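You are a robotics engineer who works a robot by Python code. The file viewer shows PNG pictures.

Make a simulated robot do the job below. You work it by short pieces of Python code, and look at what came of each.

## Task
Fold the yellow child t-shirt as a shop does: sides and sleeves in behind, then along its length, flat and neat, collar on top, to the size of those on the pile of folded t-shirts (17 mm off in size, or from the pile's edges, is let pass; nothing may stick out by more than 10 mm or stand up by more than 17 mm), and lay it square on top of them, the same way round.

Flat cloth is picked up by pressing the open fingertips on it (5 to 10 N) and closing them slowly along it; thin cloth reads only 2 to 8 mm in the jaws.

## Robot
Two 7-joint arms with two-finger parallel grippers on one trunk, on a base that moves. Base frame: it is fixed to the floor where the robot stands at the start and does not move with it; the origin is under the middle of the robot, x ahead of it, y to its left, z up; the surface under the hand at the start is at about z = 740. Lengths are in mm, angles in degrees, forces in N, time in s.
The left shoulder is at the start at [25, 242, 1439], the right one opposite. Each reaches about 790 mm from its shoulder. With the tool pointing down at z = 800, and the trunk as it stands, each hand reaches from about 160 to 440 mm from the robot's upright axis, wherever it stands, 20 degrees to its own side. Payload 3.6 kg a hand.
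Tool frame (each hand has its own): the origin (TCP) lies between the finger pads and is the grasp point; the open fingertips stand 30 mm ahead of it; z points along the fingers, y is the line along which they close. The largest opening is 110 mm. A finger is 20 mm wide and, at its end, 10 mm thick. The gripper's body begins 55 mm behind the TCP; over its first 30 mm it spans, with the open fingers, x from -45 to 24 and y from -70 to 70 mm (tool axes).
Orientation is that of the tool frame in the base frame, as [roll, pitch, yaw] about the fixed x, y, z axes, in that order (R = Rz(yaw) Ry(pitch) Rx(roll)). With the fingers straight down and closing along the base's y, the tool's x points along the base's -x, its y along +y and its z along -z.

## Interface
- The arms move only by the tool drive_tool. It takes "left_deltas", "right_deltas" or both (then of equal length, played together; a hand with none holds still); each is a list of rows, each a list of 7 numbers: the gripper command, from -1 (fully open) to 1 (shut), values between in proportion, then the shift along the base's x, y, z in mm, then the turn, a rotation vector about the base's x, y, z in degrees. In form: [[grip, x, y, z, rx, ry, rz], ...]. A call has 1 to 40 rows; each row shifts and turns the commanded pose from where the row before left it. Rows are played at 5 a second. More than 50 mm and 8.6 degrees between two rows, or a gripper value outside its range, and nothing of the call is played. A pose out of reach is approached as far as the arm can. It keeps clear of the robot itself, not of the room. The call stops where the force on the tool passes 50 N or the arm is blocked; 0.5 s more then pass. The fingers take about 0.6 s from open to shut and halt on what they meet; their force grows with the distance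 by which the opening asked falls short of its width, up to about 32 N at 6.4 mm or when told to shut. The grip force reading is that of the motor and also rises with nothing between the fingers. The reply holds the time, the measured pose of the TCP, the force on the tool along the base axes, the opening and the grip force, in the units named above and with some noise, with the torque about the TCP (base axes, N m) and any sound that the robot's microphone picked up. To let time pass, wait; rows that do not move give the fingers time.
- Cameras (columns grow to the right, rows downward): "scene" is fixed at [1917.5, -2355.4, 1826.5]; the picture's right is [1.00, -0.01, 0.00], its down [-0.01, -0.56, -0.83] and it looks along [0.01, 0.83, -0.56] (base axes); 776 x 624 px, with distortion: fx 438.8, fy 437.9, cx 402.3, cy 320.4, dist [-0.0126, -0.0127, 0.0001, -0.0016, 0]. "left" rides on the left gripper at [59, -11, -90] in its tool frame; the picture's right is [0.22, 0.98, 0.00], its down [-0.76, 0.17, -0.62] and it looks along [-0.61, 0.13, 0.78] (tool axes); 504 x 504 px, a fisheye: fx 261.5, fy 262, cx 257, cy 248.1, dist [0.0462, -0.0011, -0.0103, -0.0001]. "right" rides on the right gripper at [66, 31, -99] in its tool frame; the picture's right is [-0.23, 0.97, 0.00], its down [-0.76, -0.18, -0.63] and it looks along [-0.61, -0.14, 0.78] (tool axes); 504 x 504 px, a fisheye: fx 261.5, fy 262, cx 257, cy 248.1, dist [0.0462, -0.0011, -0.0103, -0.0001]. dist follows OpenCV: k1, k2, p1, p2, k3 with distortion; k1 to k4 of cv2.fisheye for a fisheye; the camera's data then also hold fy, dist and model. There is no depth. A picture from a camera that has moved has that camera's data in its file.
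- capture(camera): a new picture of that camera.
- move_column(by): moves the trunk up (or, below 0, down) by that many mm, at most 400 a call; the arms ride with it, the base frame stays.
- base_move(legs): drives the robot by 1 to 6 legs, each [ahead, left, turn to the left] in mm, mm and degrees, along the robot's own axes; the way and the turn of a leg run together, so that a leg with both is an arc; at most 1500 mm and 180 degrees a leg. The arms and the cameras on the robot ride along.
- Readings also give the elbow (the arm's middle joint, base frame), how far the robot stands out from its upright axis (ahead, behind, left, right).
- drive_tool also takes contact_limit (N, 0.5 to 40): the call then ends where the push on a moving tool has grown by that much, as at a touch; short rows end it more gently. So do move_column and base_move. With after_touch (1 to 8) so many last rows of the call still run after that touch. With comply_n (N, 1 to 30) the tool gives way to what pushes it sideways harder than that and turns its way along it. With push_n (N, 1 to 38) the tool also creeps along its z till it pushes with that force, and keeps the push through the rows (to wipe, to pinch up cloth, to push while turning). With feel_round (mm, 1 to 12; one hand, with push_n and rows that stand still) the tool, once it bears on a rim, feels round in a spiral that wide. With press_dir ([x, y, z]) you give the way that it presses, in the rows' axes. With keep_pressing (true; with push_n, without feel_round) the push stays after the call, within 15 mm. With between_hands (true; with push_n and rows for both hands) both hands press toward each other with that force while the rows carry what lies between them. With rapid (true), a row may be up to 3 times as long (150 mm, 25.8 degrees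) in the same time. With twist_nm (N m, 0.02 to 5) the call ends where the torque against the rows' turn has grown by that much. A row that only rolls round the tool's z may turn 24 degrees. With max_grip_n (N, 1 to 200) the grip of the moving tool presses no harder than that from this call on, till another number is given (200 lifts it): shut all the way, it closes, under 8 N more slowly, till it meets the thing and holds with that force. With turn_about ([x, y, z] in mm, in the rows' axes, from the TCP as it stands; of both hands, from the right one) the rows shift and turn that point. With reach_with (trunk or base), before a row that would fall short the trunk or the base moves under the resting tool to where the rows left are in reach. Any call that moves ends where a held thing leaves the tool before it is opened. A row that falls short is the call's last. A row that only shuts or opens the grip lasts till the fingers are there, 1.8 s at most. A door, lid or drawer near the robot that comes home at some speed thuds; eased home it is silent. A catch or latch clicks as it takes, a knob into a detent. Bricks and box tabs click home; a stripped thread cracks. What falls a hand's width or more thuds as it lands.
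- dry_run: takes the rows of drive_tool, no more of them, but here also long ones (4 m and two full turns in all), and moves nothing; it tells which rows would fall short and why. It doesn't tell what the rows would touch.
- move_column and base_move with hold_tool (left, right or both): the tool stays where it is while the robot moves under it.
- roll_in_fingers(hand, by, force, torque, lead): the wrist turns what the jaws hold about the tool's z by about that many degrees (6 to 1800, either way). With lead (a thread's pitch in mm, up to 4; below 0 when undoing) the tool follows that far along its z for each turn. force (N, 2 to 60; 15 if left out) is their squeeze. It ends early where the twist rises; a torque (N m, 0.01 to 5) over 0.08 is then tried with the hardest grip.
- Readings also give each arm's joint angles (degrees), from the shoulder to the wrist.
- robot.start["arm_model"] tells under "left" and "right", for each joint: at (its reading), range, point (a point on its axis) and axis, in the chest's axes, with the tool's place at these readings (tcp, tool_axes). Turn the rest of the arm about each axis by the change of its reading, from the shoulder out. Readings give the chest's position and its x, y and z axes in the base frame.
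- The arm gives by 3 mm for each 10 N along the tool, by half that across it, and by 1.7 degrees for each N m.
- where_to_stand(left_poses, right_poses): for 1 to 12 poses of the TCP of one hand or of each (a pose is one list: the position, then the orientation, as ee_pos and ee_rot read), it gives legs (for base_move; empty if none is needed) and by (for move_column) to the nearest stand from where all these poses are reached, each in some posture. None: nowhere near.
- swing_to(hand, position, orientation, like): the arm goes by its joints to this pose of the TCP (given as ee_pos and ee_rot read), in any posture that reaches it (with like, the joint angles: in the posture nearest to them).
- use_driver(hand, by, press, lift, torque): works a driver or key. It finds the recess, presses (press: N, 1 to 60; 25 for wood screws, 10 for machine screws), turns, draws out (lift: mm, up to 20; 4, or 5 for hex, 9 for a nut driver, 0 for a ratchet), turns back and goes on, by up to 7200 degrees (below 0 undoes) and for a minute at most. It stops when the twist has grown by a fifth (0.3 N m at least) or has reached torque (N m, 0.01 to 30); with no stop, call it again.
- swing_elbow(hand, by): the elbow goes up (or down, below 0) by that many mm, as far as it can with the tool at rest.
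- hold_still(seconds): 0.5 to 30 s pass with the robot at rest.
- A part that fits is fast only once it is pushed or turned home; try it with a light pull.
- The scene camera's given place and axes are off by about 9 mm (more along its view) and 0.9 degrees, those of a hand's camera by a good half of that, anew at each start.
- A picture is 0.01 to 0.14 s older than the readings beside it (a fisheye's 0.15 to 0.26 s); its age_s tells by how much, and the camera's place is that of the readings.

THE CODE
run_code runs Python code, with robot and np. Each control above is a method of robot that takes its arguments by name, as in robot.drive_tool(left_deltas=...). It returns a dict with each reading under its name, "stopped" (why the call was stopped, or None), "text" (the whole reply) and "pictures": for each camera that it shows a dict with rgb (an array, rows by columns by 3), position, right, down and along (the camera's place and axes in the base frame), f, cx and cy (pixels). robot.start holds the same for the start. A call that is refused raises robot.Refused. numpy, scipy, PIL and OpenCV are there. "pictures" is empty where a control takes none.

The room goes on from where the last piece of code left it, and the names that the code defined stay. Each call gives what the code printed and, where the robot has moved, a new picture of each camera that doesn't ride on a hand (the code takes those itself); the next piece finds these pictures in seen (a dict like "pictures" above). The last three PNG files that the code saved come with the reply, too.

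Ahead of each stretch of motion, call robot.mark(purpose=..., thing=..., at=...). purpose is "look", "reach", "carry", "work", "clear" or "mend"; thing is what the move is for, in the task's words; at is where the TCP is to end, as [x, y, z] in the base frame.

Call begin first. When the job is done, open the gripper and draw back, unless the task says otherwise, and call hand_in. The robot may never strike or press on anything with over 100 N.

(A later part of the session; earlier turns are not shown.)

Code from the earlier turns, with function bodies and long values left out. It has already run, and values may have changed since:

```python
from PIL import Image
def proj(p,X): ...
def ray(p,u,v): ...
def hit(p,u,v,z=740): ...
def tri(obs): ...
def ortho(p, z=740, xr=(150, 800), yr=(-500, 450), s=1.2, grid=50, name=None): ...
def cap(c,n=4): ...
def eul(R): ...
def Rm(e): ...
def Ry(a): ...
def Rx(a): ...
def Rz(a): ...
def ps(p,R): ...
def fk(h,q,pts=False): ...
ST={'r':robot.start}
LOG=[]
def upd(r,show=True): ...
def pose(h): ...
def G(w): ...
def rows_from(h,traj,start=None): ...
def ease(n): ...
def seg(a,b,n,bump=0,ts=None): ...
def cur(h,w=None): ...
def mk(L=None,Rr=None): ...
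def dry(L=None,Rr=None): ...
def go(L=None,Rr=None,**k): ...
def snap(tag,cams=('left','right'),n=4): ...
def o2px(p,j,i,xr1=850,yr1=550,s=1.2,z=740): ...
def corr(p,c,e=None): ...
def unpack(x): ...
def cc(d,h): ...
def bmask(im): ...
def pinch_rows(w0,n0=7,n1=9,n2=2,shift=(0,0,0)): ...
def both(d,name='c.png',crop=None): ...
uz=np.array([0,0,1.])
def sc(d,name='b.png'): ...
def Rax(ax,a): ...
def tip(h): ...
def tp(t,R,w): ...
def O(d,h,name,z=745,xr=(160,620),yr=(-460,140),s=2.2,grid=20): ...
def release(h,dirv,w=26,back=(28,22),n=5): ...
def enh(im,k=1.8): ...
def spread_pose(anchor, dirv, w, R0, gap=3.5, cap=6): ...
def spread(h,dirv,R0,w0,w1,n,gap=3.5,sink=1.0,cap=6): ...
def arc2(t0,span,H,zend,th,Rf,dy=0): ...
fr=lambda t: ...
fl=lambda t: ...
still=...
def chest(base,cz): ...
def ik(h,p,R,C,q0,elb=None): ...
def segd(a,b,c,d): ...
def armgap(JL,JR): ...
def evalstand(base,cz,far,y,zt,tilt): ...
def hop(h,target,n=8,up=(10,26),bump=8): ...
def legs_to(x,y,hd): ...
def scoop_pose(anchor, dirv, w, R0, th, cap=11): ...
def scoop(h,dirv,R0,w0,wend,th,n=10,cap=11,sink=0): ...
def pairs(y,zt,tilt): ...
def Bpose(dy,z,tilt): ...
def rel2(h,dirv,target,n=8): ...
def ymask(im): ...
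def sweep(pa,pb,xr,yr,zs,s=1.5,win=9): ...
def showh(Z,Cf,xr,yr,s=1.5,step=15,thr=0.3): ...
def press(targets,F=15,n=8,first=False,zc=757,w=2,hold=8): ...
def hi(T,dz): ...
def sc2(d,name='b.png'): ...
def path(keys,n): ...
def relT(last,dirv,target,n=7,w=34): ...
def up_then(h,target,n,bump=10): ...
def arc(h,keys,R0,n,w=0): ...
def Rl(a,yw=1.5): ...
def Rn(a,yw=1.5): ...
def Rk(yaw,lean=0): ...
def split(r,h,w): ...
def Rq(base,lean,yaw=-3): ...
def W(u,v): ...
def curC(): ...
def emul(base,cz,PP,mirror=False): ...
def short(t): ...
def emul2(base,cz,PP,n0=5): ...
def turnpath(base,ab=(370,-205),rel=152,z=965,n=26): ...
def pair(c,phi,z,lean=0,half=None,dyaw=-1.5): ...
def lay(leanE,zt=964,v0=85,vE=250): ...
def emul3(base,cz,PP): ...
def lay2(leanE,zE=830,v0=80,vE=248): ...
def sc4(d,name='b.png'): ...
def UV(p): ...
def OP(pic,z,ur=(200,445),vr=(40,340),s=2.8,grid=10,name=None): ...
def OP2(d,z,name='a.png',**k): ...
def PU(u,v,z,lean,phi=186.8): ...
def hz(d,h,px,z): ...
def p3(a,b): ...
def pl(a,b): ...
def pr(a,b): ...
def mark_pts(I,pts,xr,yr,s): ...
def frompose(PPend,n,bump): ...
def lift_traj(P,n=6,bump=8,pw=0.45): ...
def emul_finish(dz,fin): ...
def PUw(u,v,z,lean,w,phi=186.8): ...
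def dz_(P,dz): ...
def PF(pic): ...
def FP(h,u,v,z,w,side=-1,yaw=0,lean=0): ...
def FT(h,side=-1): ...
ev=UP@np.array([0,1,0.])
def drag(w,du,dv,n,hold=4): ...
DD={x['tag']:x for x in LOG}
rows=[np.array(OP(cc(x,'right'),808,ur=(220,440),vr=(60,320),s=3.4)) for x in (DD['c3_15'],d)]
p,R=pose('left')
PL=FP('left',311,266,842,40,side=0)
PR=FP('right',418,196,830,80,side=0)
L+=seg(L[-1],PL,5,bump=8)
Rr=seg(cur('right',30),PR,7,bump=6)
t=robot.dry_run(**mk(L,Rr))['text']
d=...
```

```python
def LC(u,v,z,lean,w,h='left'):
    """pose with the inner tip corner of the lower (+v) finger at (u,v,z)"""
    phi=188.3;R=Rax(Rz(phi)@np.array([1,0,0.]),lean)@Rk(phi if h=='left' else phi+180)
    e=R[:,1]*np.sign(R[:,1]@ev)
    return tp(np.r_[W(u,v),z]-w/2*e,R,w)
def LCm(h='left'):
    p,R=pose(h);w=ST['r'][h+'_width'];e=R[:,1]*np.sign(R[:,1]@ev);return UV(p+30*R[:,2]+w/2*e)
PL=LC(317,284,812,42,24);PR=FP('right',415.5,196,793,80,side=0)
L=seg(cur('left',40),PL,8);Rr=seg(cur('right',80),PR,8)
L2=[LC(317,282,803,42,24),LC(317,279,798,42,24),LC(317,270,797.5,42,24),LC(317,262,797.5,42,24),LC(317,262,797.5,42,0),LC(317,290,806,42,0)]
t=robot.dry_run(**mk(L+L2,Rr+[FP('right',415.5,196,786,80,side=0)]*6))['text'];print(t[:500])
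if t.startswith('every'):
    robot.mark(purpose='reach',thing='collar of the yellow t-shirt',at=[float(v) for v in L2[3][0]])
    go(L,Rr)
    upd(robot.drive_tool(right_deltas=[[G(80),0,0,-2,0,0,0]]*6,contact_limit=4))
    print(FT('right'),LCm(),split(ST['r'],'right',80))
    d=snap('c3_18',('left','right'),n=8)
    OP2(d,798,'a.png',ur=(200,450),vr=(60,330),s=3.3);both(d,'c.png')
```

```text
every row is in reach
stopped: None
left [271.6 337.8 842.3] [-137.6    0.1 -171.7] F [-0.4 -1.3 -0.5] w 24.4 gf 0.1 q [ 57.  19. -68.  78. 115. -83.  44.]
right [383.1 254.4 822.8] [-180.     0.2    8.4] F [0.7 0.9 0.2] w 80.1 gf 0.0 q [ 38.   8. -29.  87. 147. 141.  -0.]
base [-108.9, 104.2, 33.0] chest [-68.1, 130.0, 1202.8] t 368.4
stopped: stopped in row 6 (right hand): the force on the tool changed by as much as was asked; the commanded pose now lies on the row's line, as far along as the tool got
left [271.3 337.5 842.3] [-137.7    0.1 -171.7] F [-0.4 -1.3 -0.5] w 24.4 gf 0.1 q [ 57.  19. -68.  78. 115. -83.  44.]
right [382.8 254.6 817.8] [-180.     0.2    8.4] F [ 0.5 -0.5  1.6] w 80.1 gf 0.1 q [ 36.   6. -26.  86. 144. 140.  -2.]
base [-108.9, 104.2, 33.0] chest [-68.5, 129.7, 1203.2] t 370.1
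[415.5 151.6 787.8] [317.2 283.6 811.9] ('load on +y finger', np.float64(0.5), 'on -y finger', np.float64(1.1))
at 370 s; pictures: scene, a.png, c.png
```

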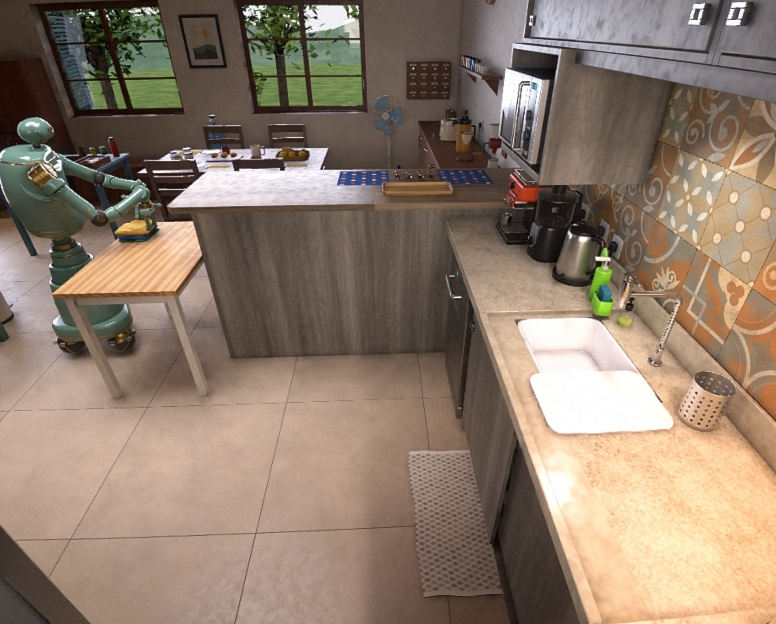

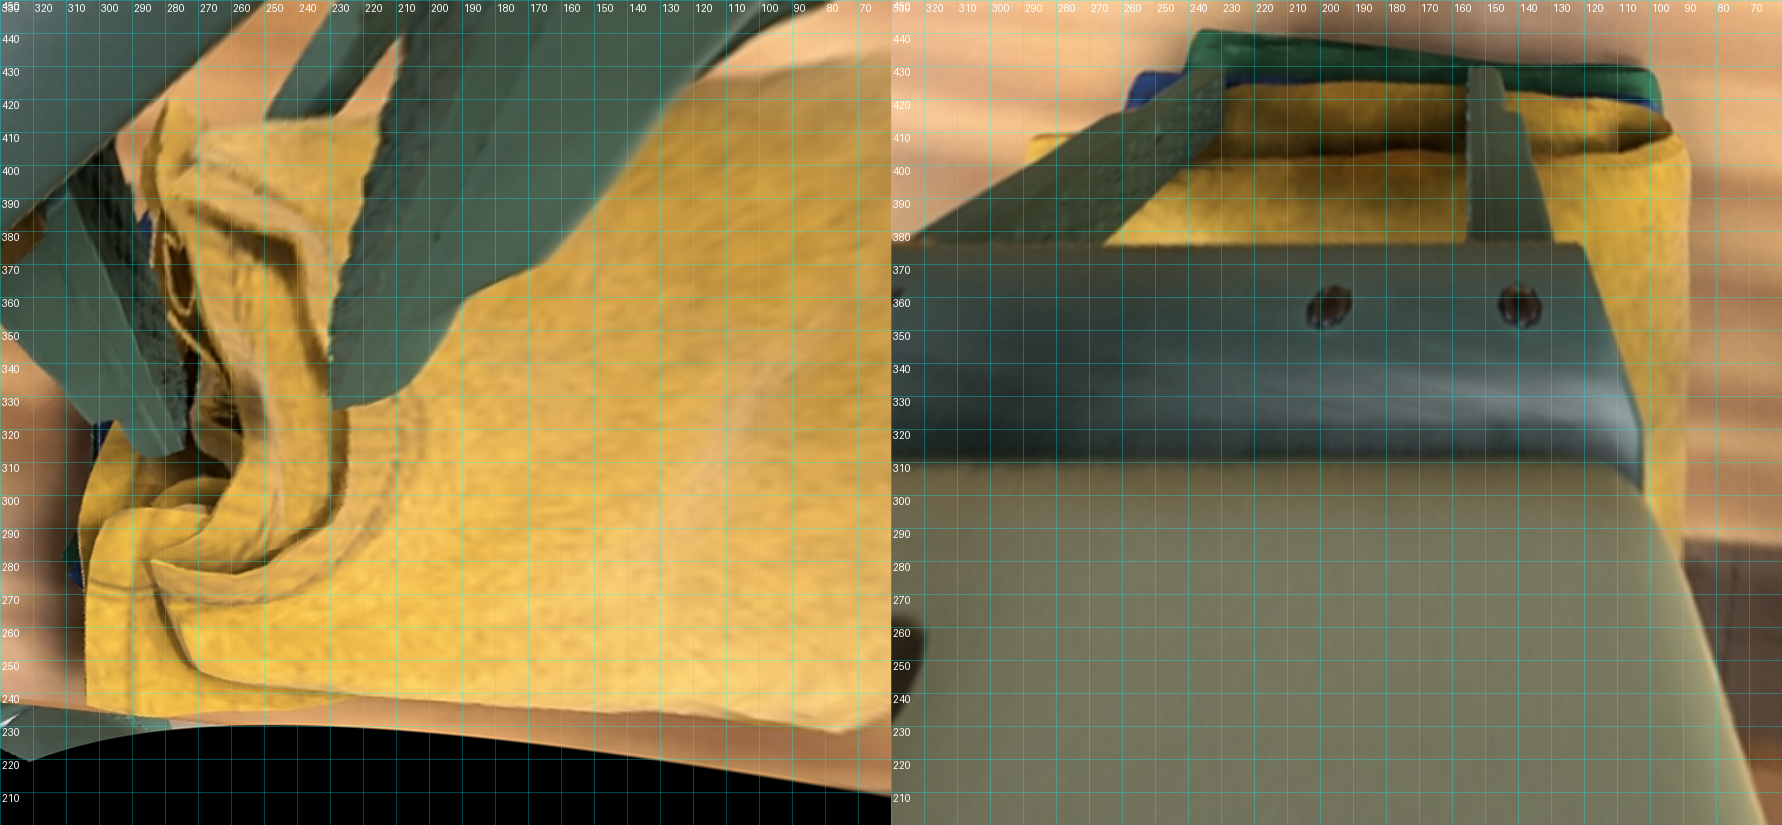

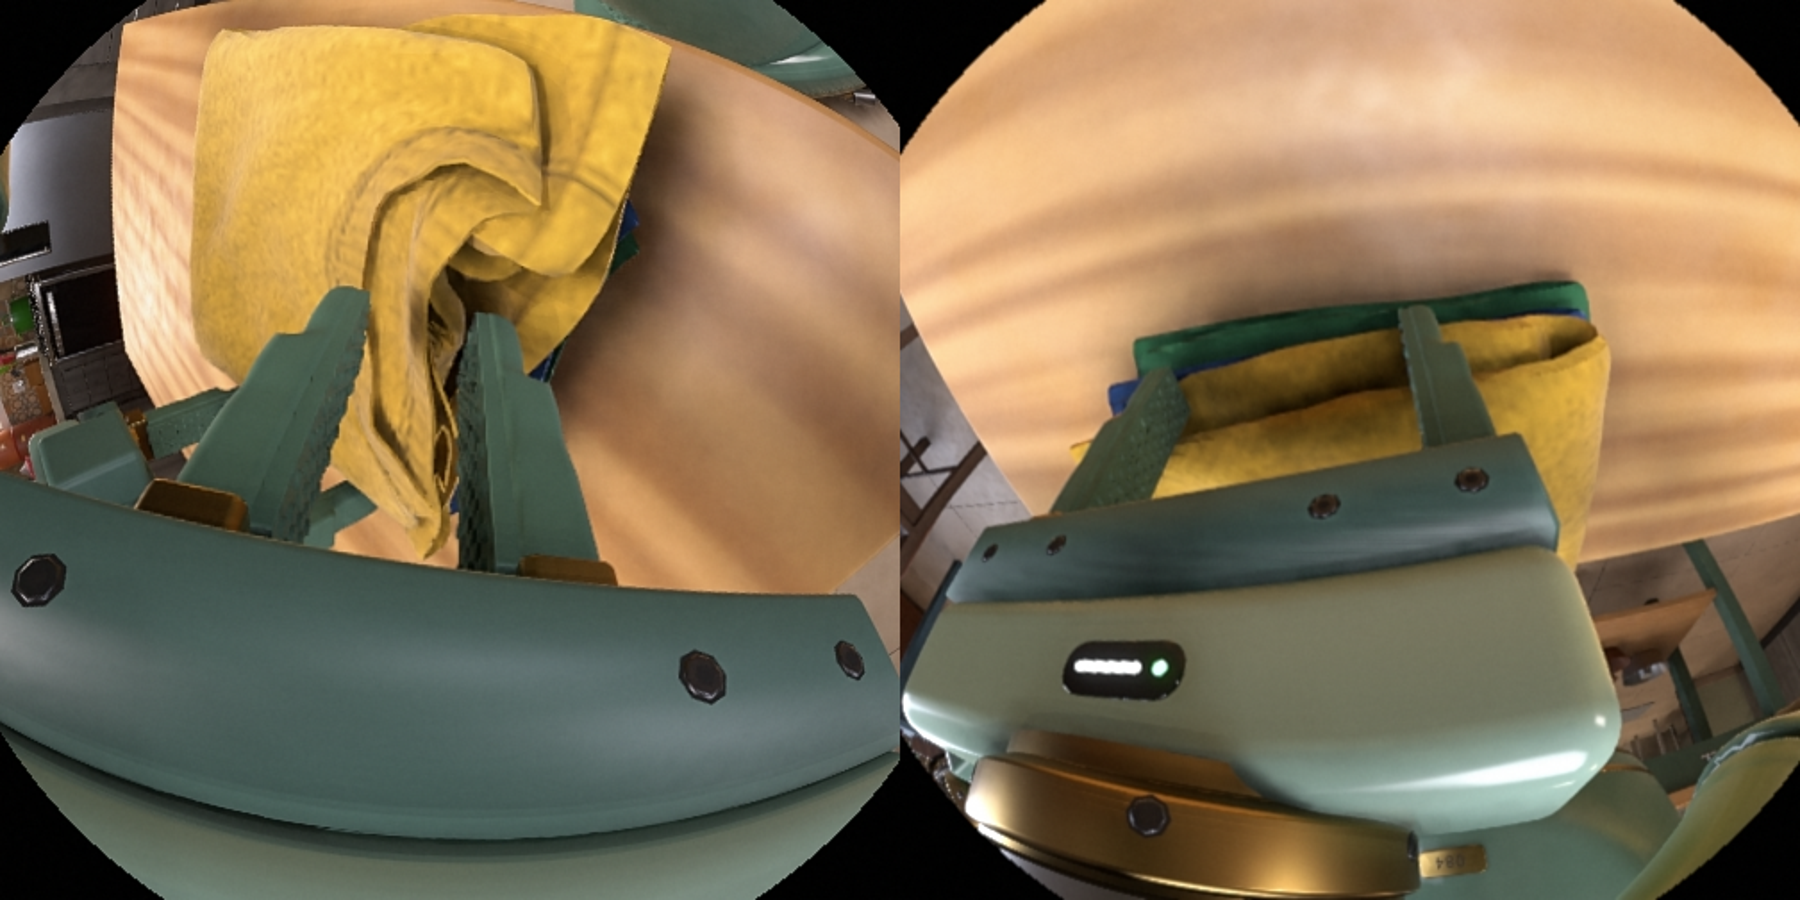

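```python
DD={x['tag']:x for x in LOG}
a,b=DD['c3_17'],DD['c3_18']
print(UV(cc(a,'left')['position']),UV(cc(b,'left')['position']))
im=np.clip(b['left']['rgb'][80:320,170:370].astype(float)**0.8*3.2,0,255).astype(np.uint8)
Image.fromarray(im).resize((1100,1320),Image.LANCZOS).save('a.png')
rows=[np.hstack([np.array(OP(cc(x,'left'),z,ur=(260,400),vr=(225,315),s=5)) for z in (790,798,806,814)]) for x in (a,b)]
Image.fromarray(np.vstack(rows)).save('b.png')
```

```text
[258.  261.  951.5] [266.8 345.  898.9]
at 370 s; pictures: a.png, b.png
```

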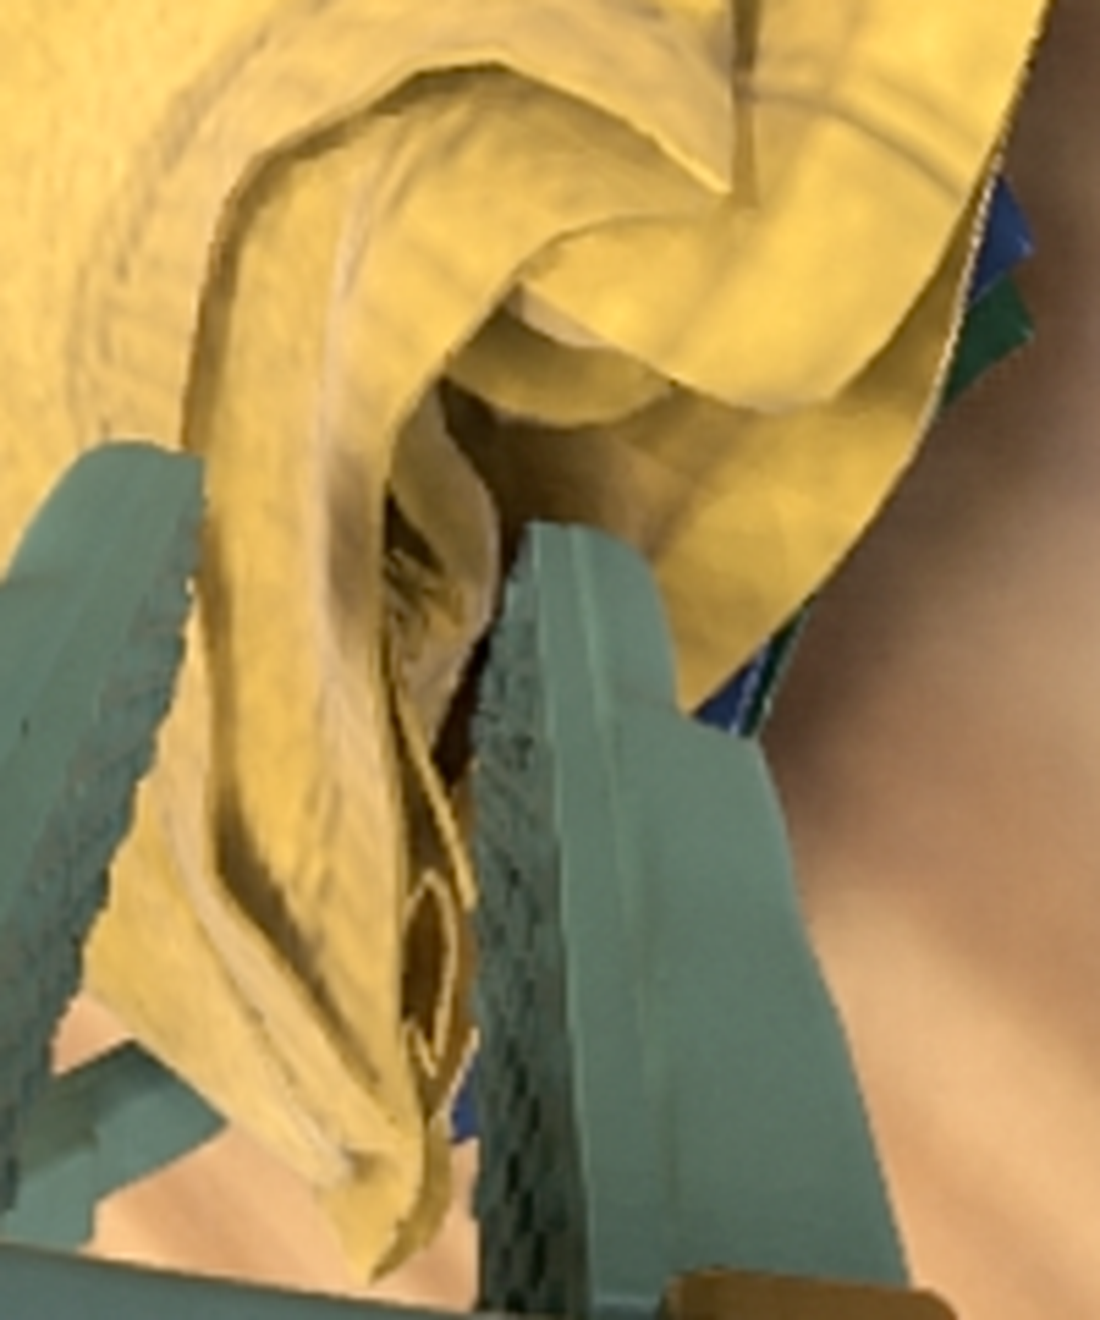

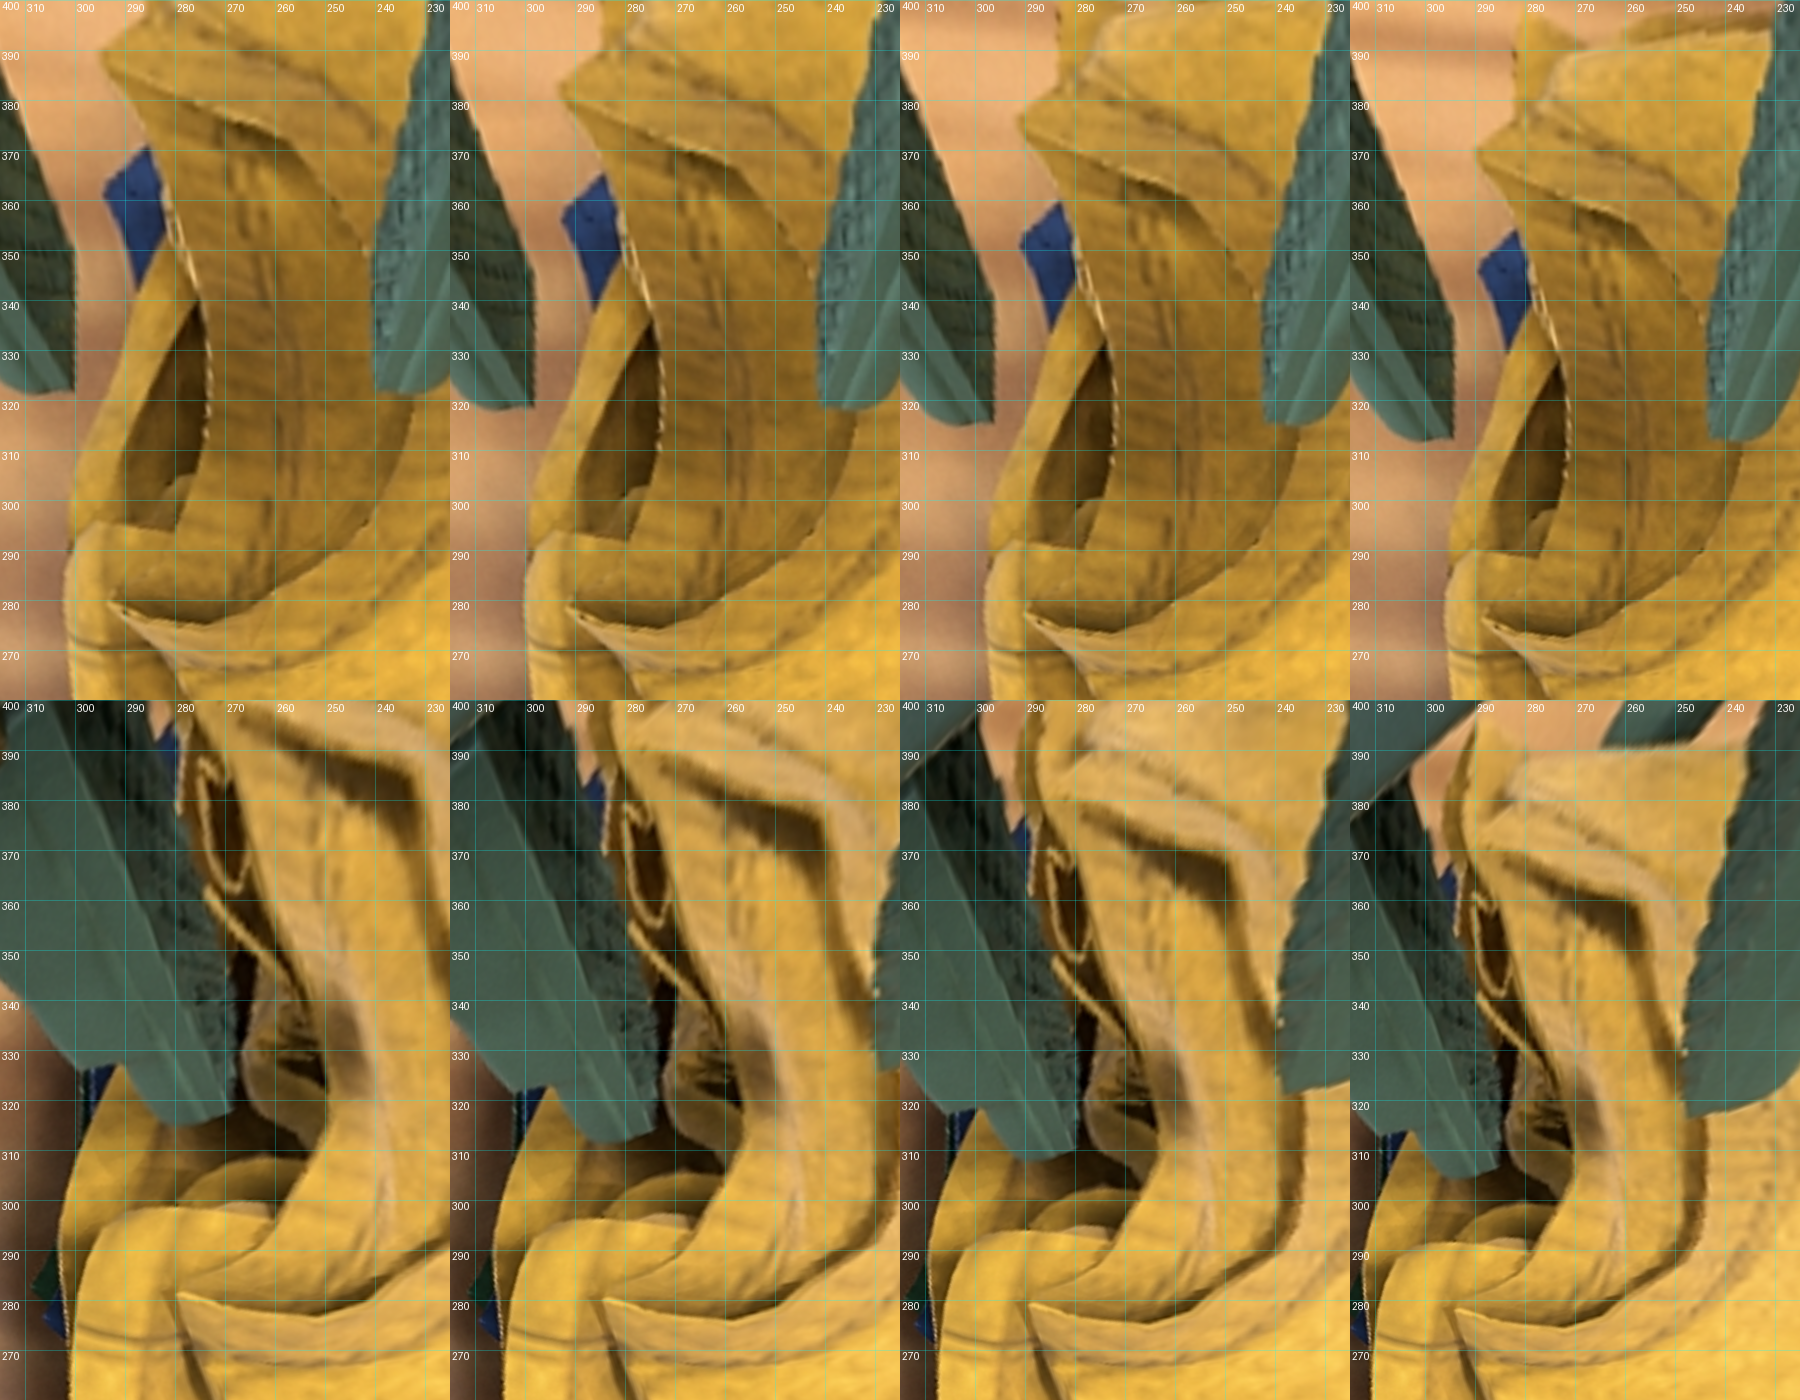

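```python
robot.mark(purpose='work',thing='lower half of the yellow t-shirt',at=[float(v) for v in pose('right')[0]-uz*2])
upd(robot.drive_tool(right_deltas=still(80,5),push_n=9),False)
print(FT('right'),ST['r']['right_contact_force'],split(ST['r'],'right',80))
L=[LC(317,282,806.5,42,24),LC(317,276,803.5,42,24),LC(317,267,803,42,24),LC(317,260,803,42,24),LC(317,259.5,803,42,16),LC(317,259.5,803,42,8),LC(317,259.5,803,42,0),LC(317,259.5,803,42,0),LC(317,259.5,803,42,0)]
robot.mark(purpose='reach',thing='collar of the yellow t-shirt',at=[float(v) for v in L[-1][0]])
go(L)
d=snap('c3_19',('left','right'),n=8)
print(LCm())
OP2(d,800,'a.png',ur=(200,450),vr=(60,330),s=3.3);both(d,'c.png')
```

```text
[415.7 151.3 786.6] [0.2, -0.2, 7.8] ('load on +y finger', np.float64(4.2), 'on -y finger', np.float64(3.6))
stopped: None
left [273.8 322.3 825.1] [-138.     0.1 -171.7] F [-0.3 -1.3 -0.2] w 2.5 gf 17.8 q [ 56.  17. -69.  76. 112. -81.  42.]
right [382.9 254.2 816.7] [-179.8    0.1    8.4] F [0.3 0.  8.2] w 80.1 gf 0.0 q [ 36.   6. -26.  86. 144. 140.  -2.]
base [-108.9, 104.2, 33.0] chest [-68.8, 129.5, 1203.2] t 373.2
[317.5 260.3 802. ]
at 373 s; pictures: scene, a.png, c.png
```

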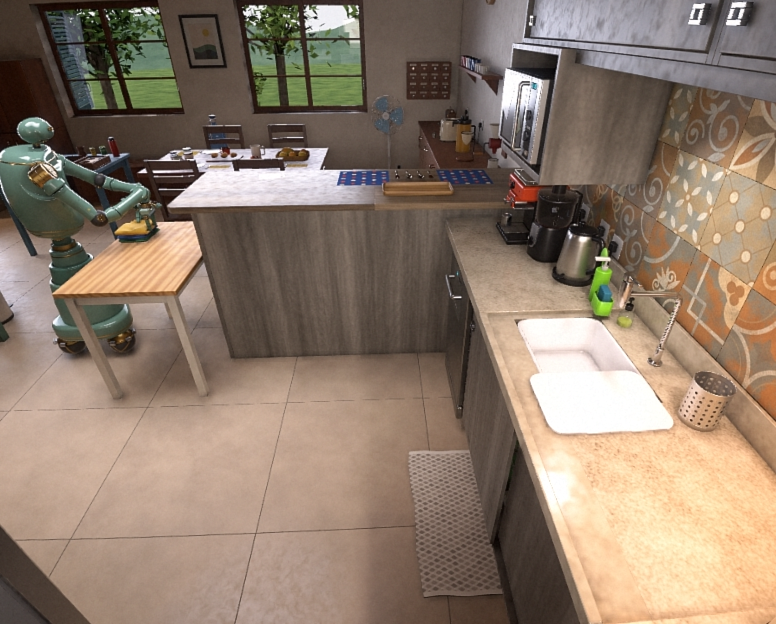

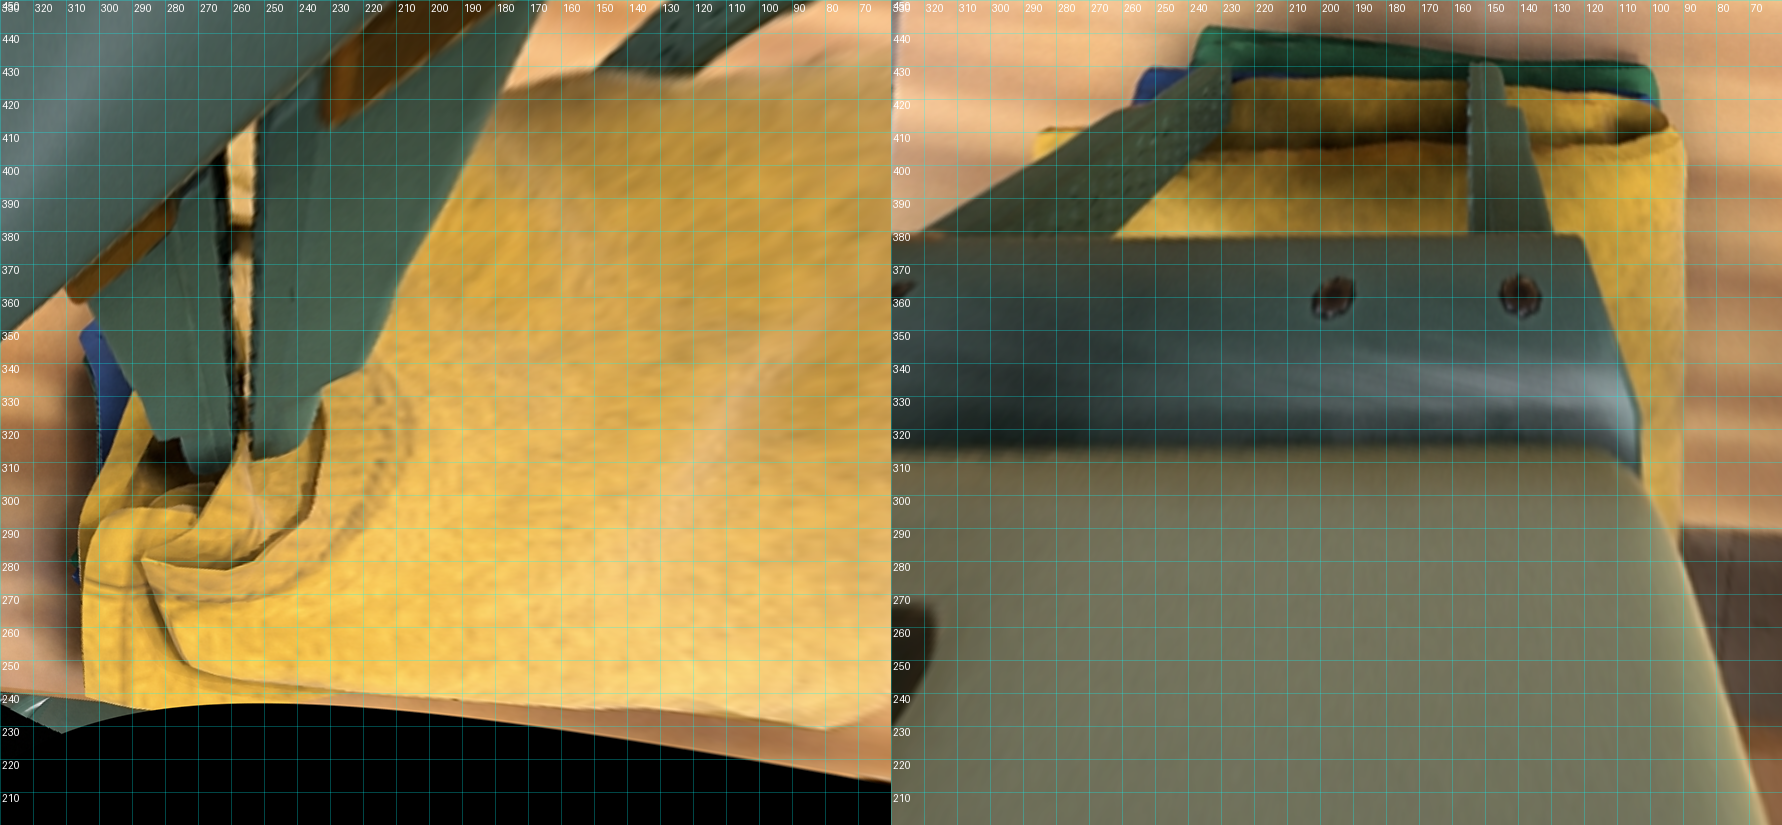

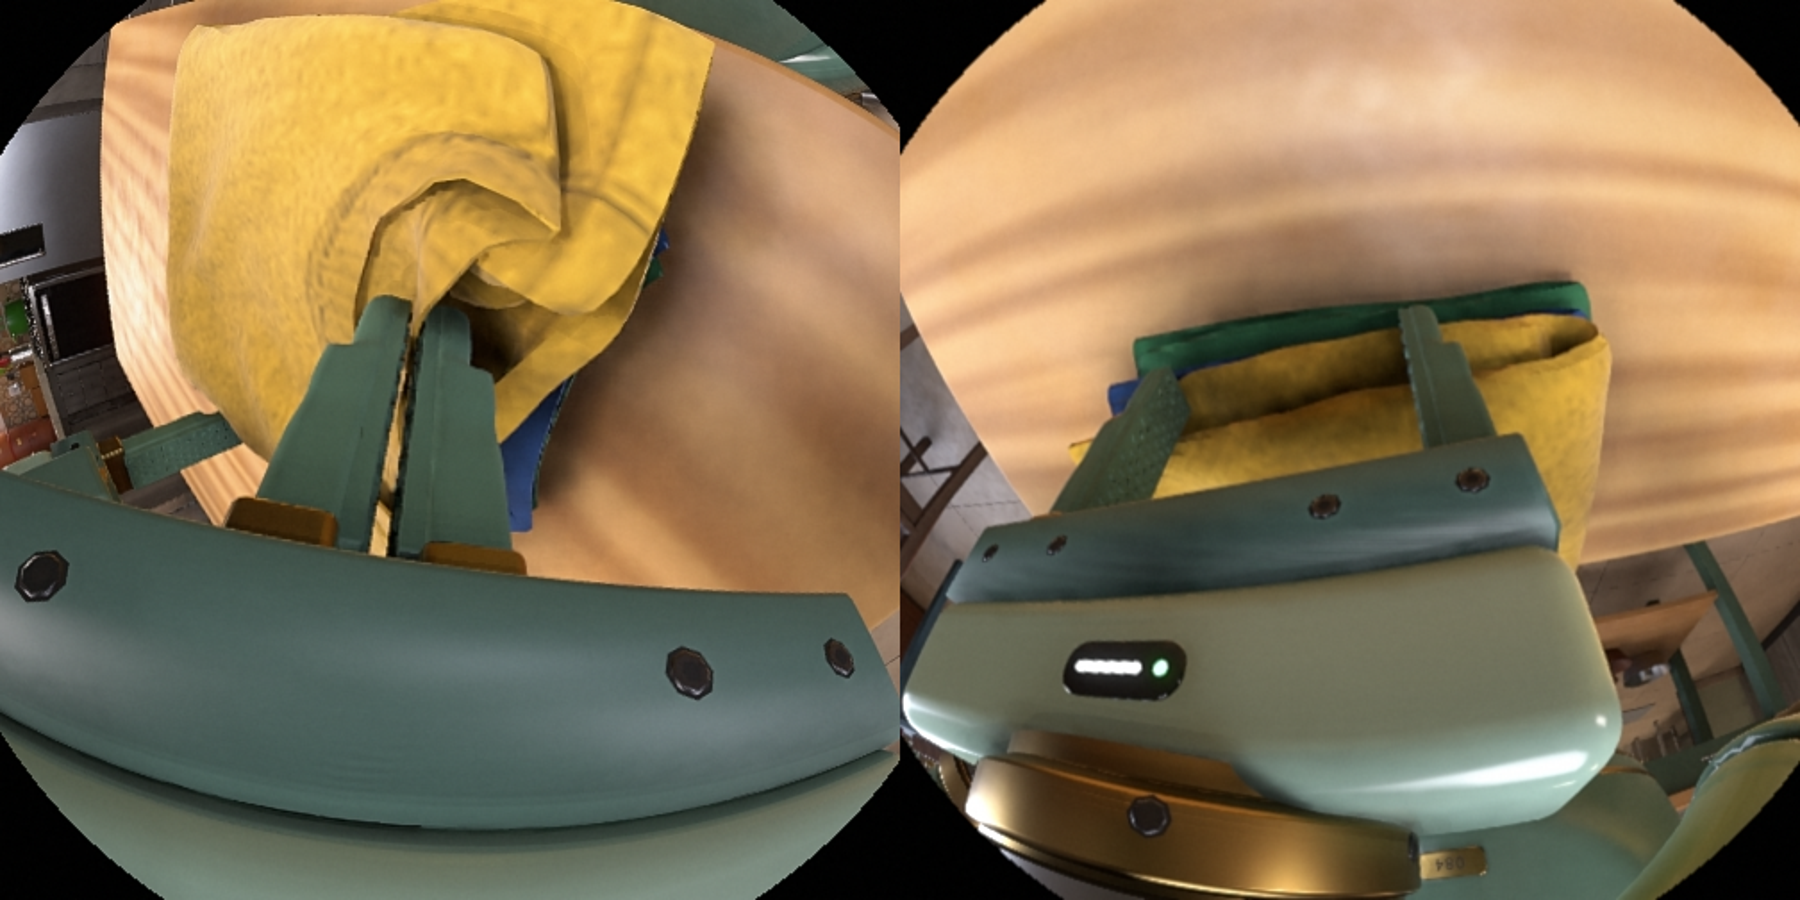

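```python
L=[LC(317.5,260+15*t,802.5+14*min(1,t*1.5),42,0) for t in ease(6)]
robot.mark(purpose='work',thing='top half of the yellow t-shirt',at=[float(v) for v in LC(318,287,816,42,0)[0]])
go(L)
d=snap('c3_20',('left','right'),n=8)
print(LCm())
OP2(d,798,'a.png',ur=(200,450),vr=(60,330),s=3.3);both(d,'c.png')
```

```text
stopped: None
left [271.2 338.2 838.9] [-138.     0.1 -171.7] F [-0.3 -1.9 -0.8] w 2.5 gf 16.9 q [ 57.  19. -68.  78. 115. -83.  43.]
right [382.9 254.2 816.7] [-179.8    0.1    8.4] F [0.3 0.  8.4] w 80.1 gf 0.1 q [ 36.   6. -26.  86. 144. 140.  -2.]
base [-108.9, 104.2, 33.0] chest [-68.7, 129.5, 1203.2] t 374.8
[317.2 276.4 815.8]
at 375 s; pictures: scene, a.png, c.png
```

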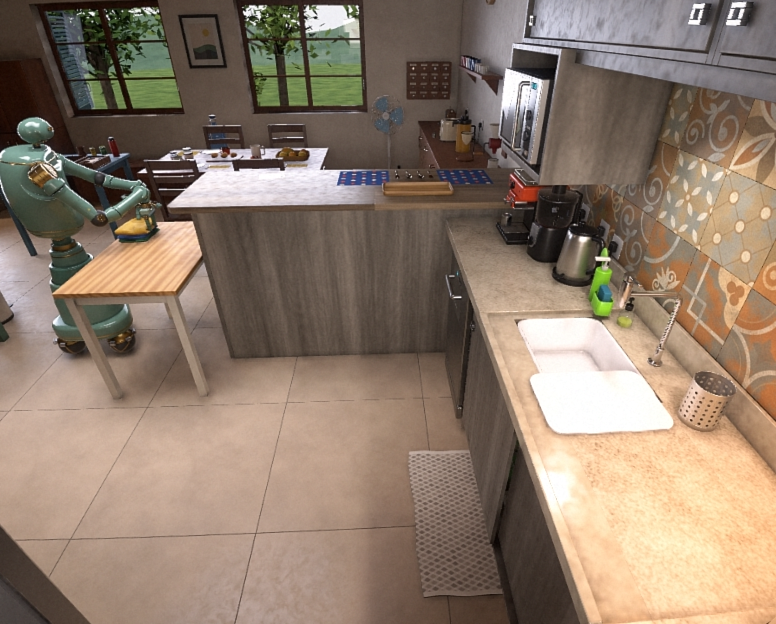

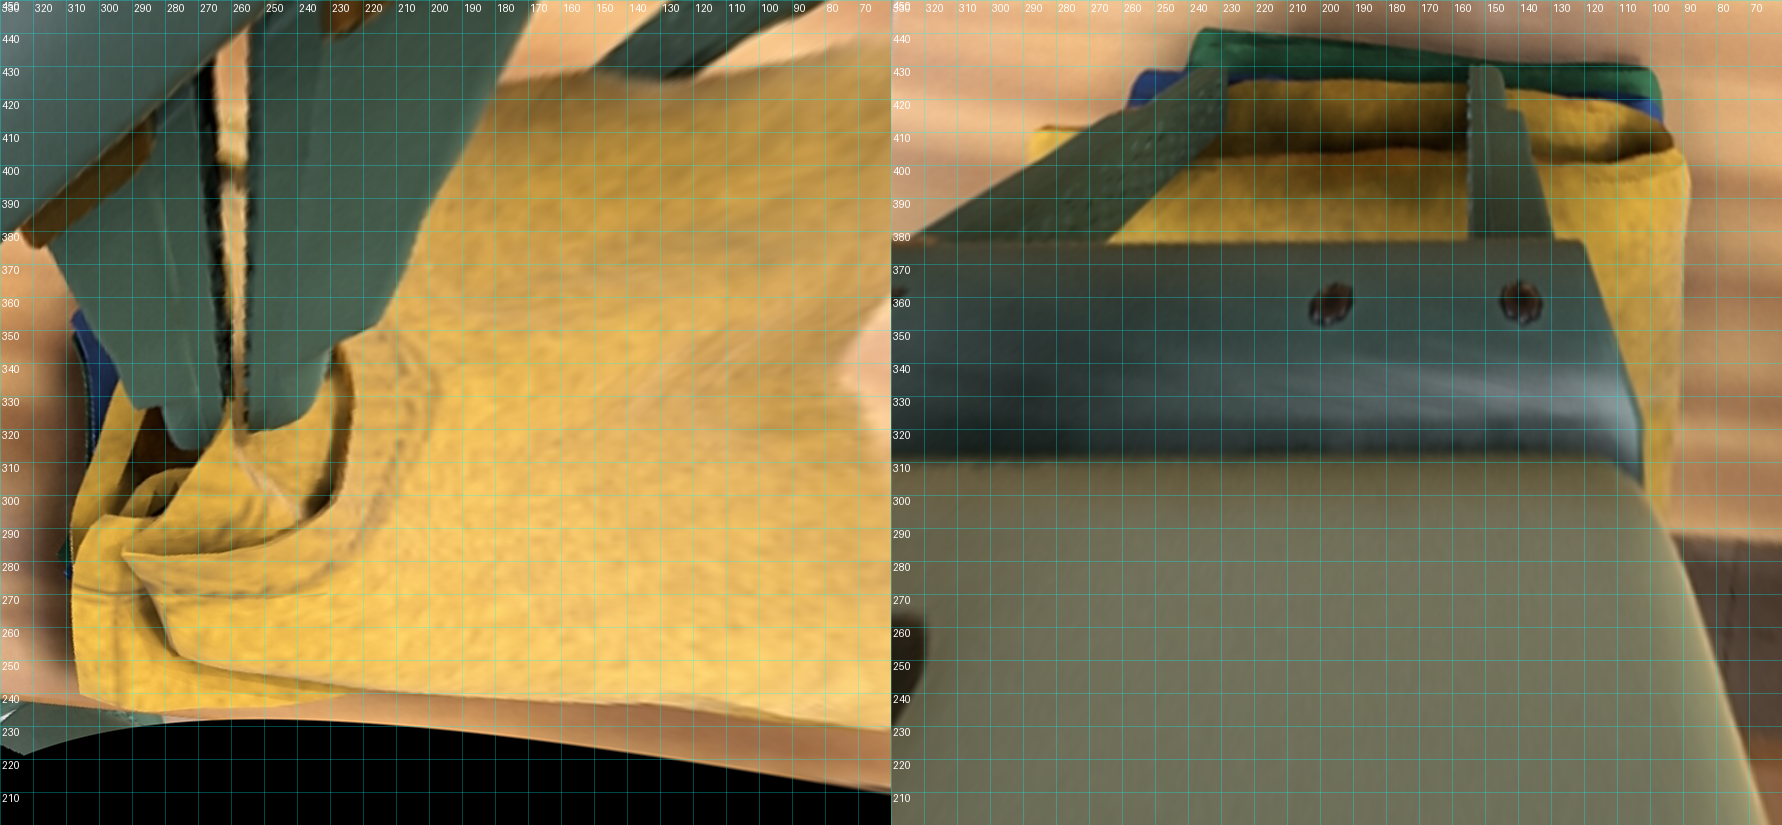

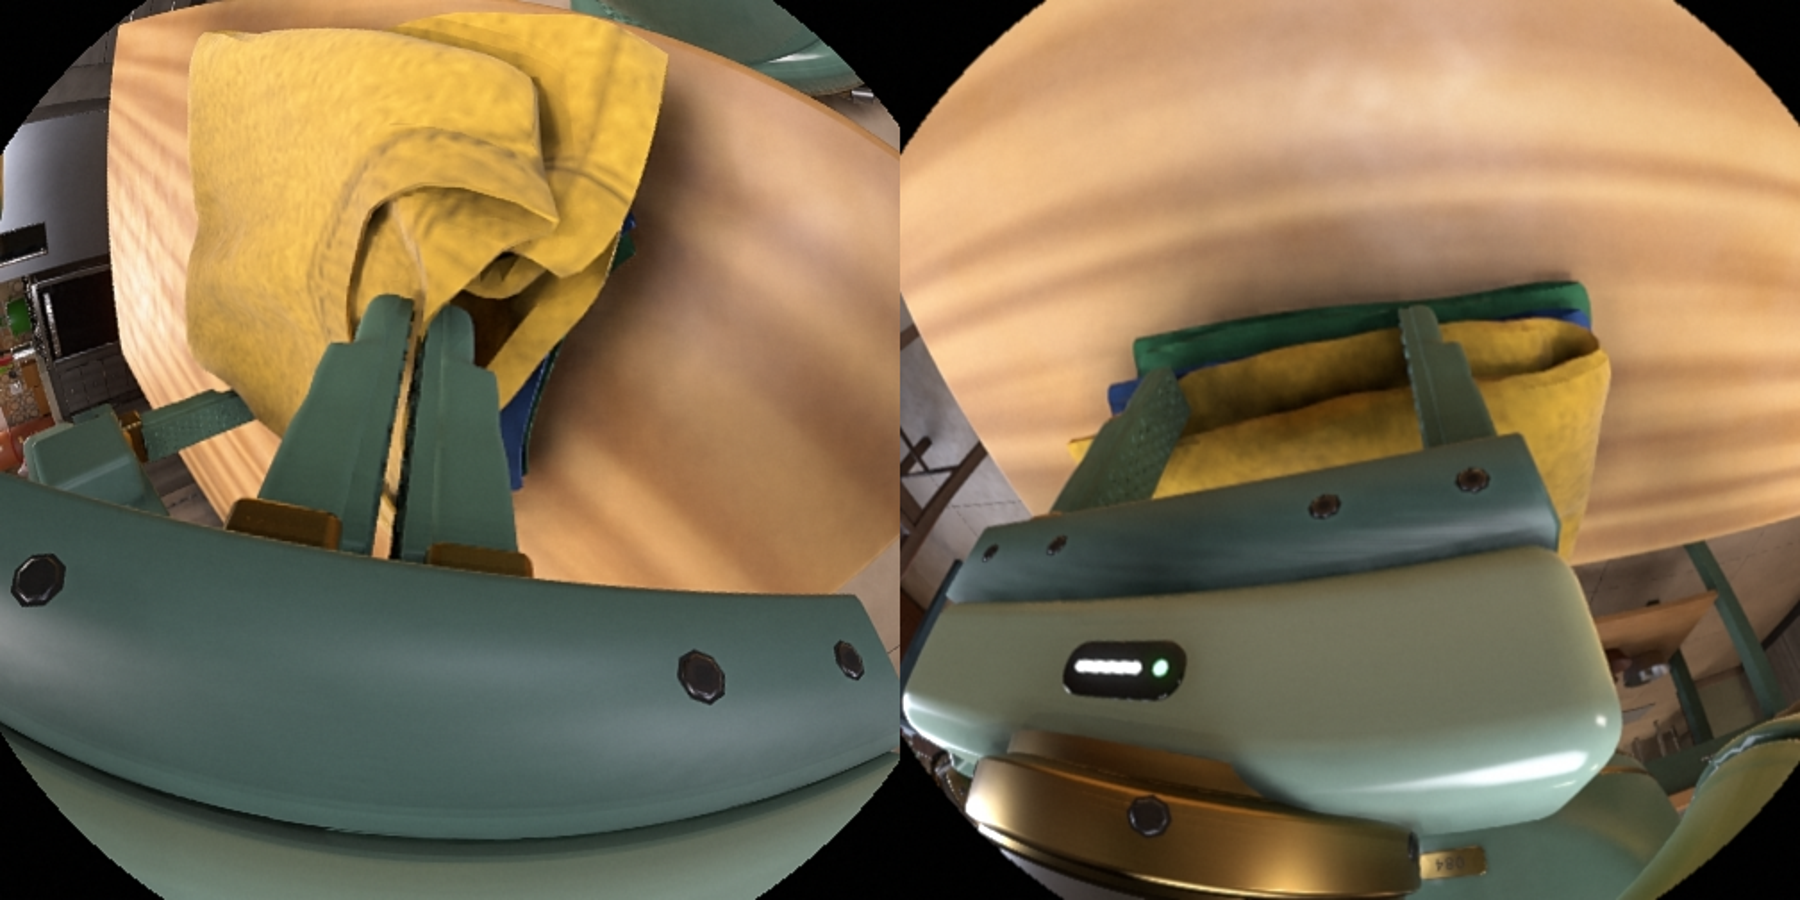

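```python
robot.mark(purpose='work',thing='lower half of the yellow t-shirt',at=[float(v) for v in pose('right')[0]-ev*12])
upd(robot.drive_tool(right_deltas=drag(80,0,-13,6,hold=1),push_n=10))
d=snap('c3_21',('left','right'),n=8)
print(LCm(),FT('right'),split(ST['r'],'right',80))
OP2(d,798,'a.png',ur=(200,450),vr=(60,330),s=3.3);both(d,'c.png')
```

```text
stopped: None
left [271.1 338.5 838.8] [-138.     0.1 -171.7] F [-0.1 -1.9 -0.8] w 2.5 gf 17.1 q [ 57.  19. -68.  78. 115. -83.  43.]
right [383.9 244.3 816.6] [-179.6    0.2    8.3] F [0.1 5.4 9.5] w 80.1 gf 0.1 q [ 35.   7. -25.  88. 145. 141.  -3.]
base [-108.9, 104.2, 33.0] chest [-68.8, 130.1, 1203.2] t 376.6
[317.2 276.7 815.7] [415.  141.5 786.3] ('load on +y finger', np.float64(3.8), 'on -y finger', np.float64(5.7))
at 377 s; pictures: scene, a.png, c.png
```

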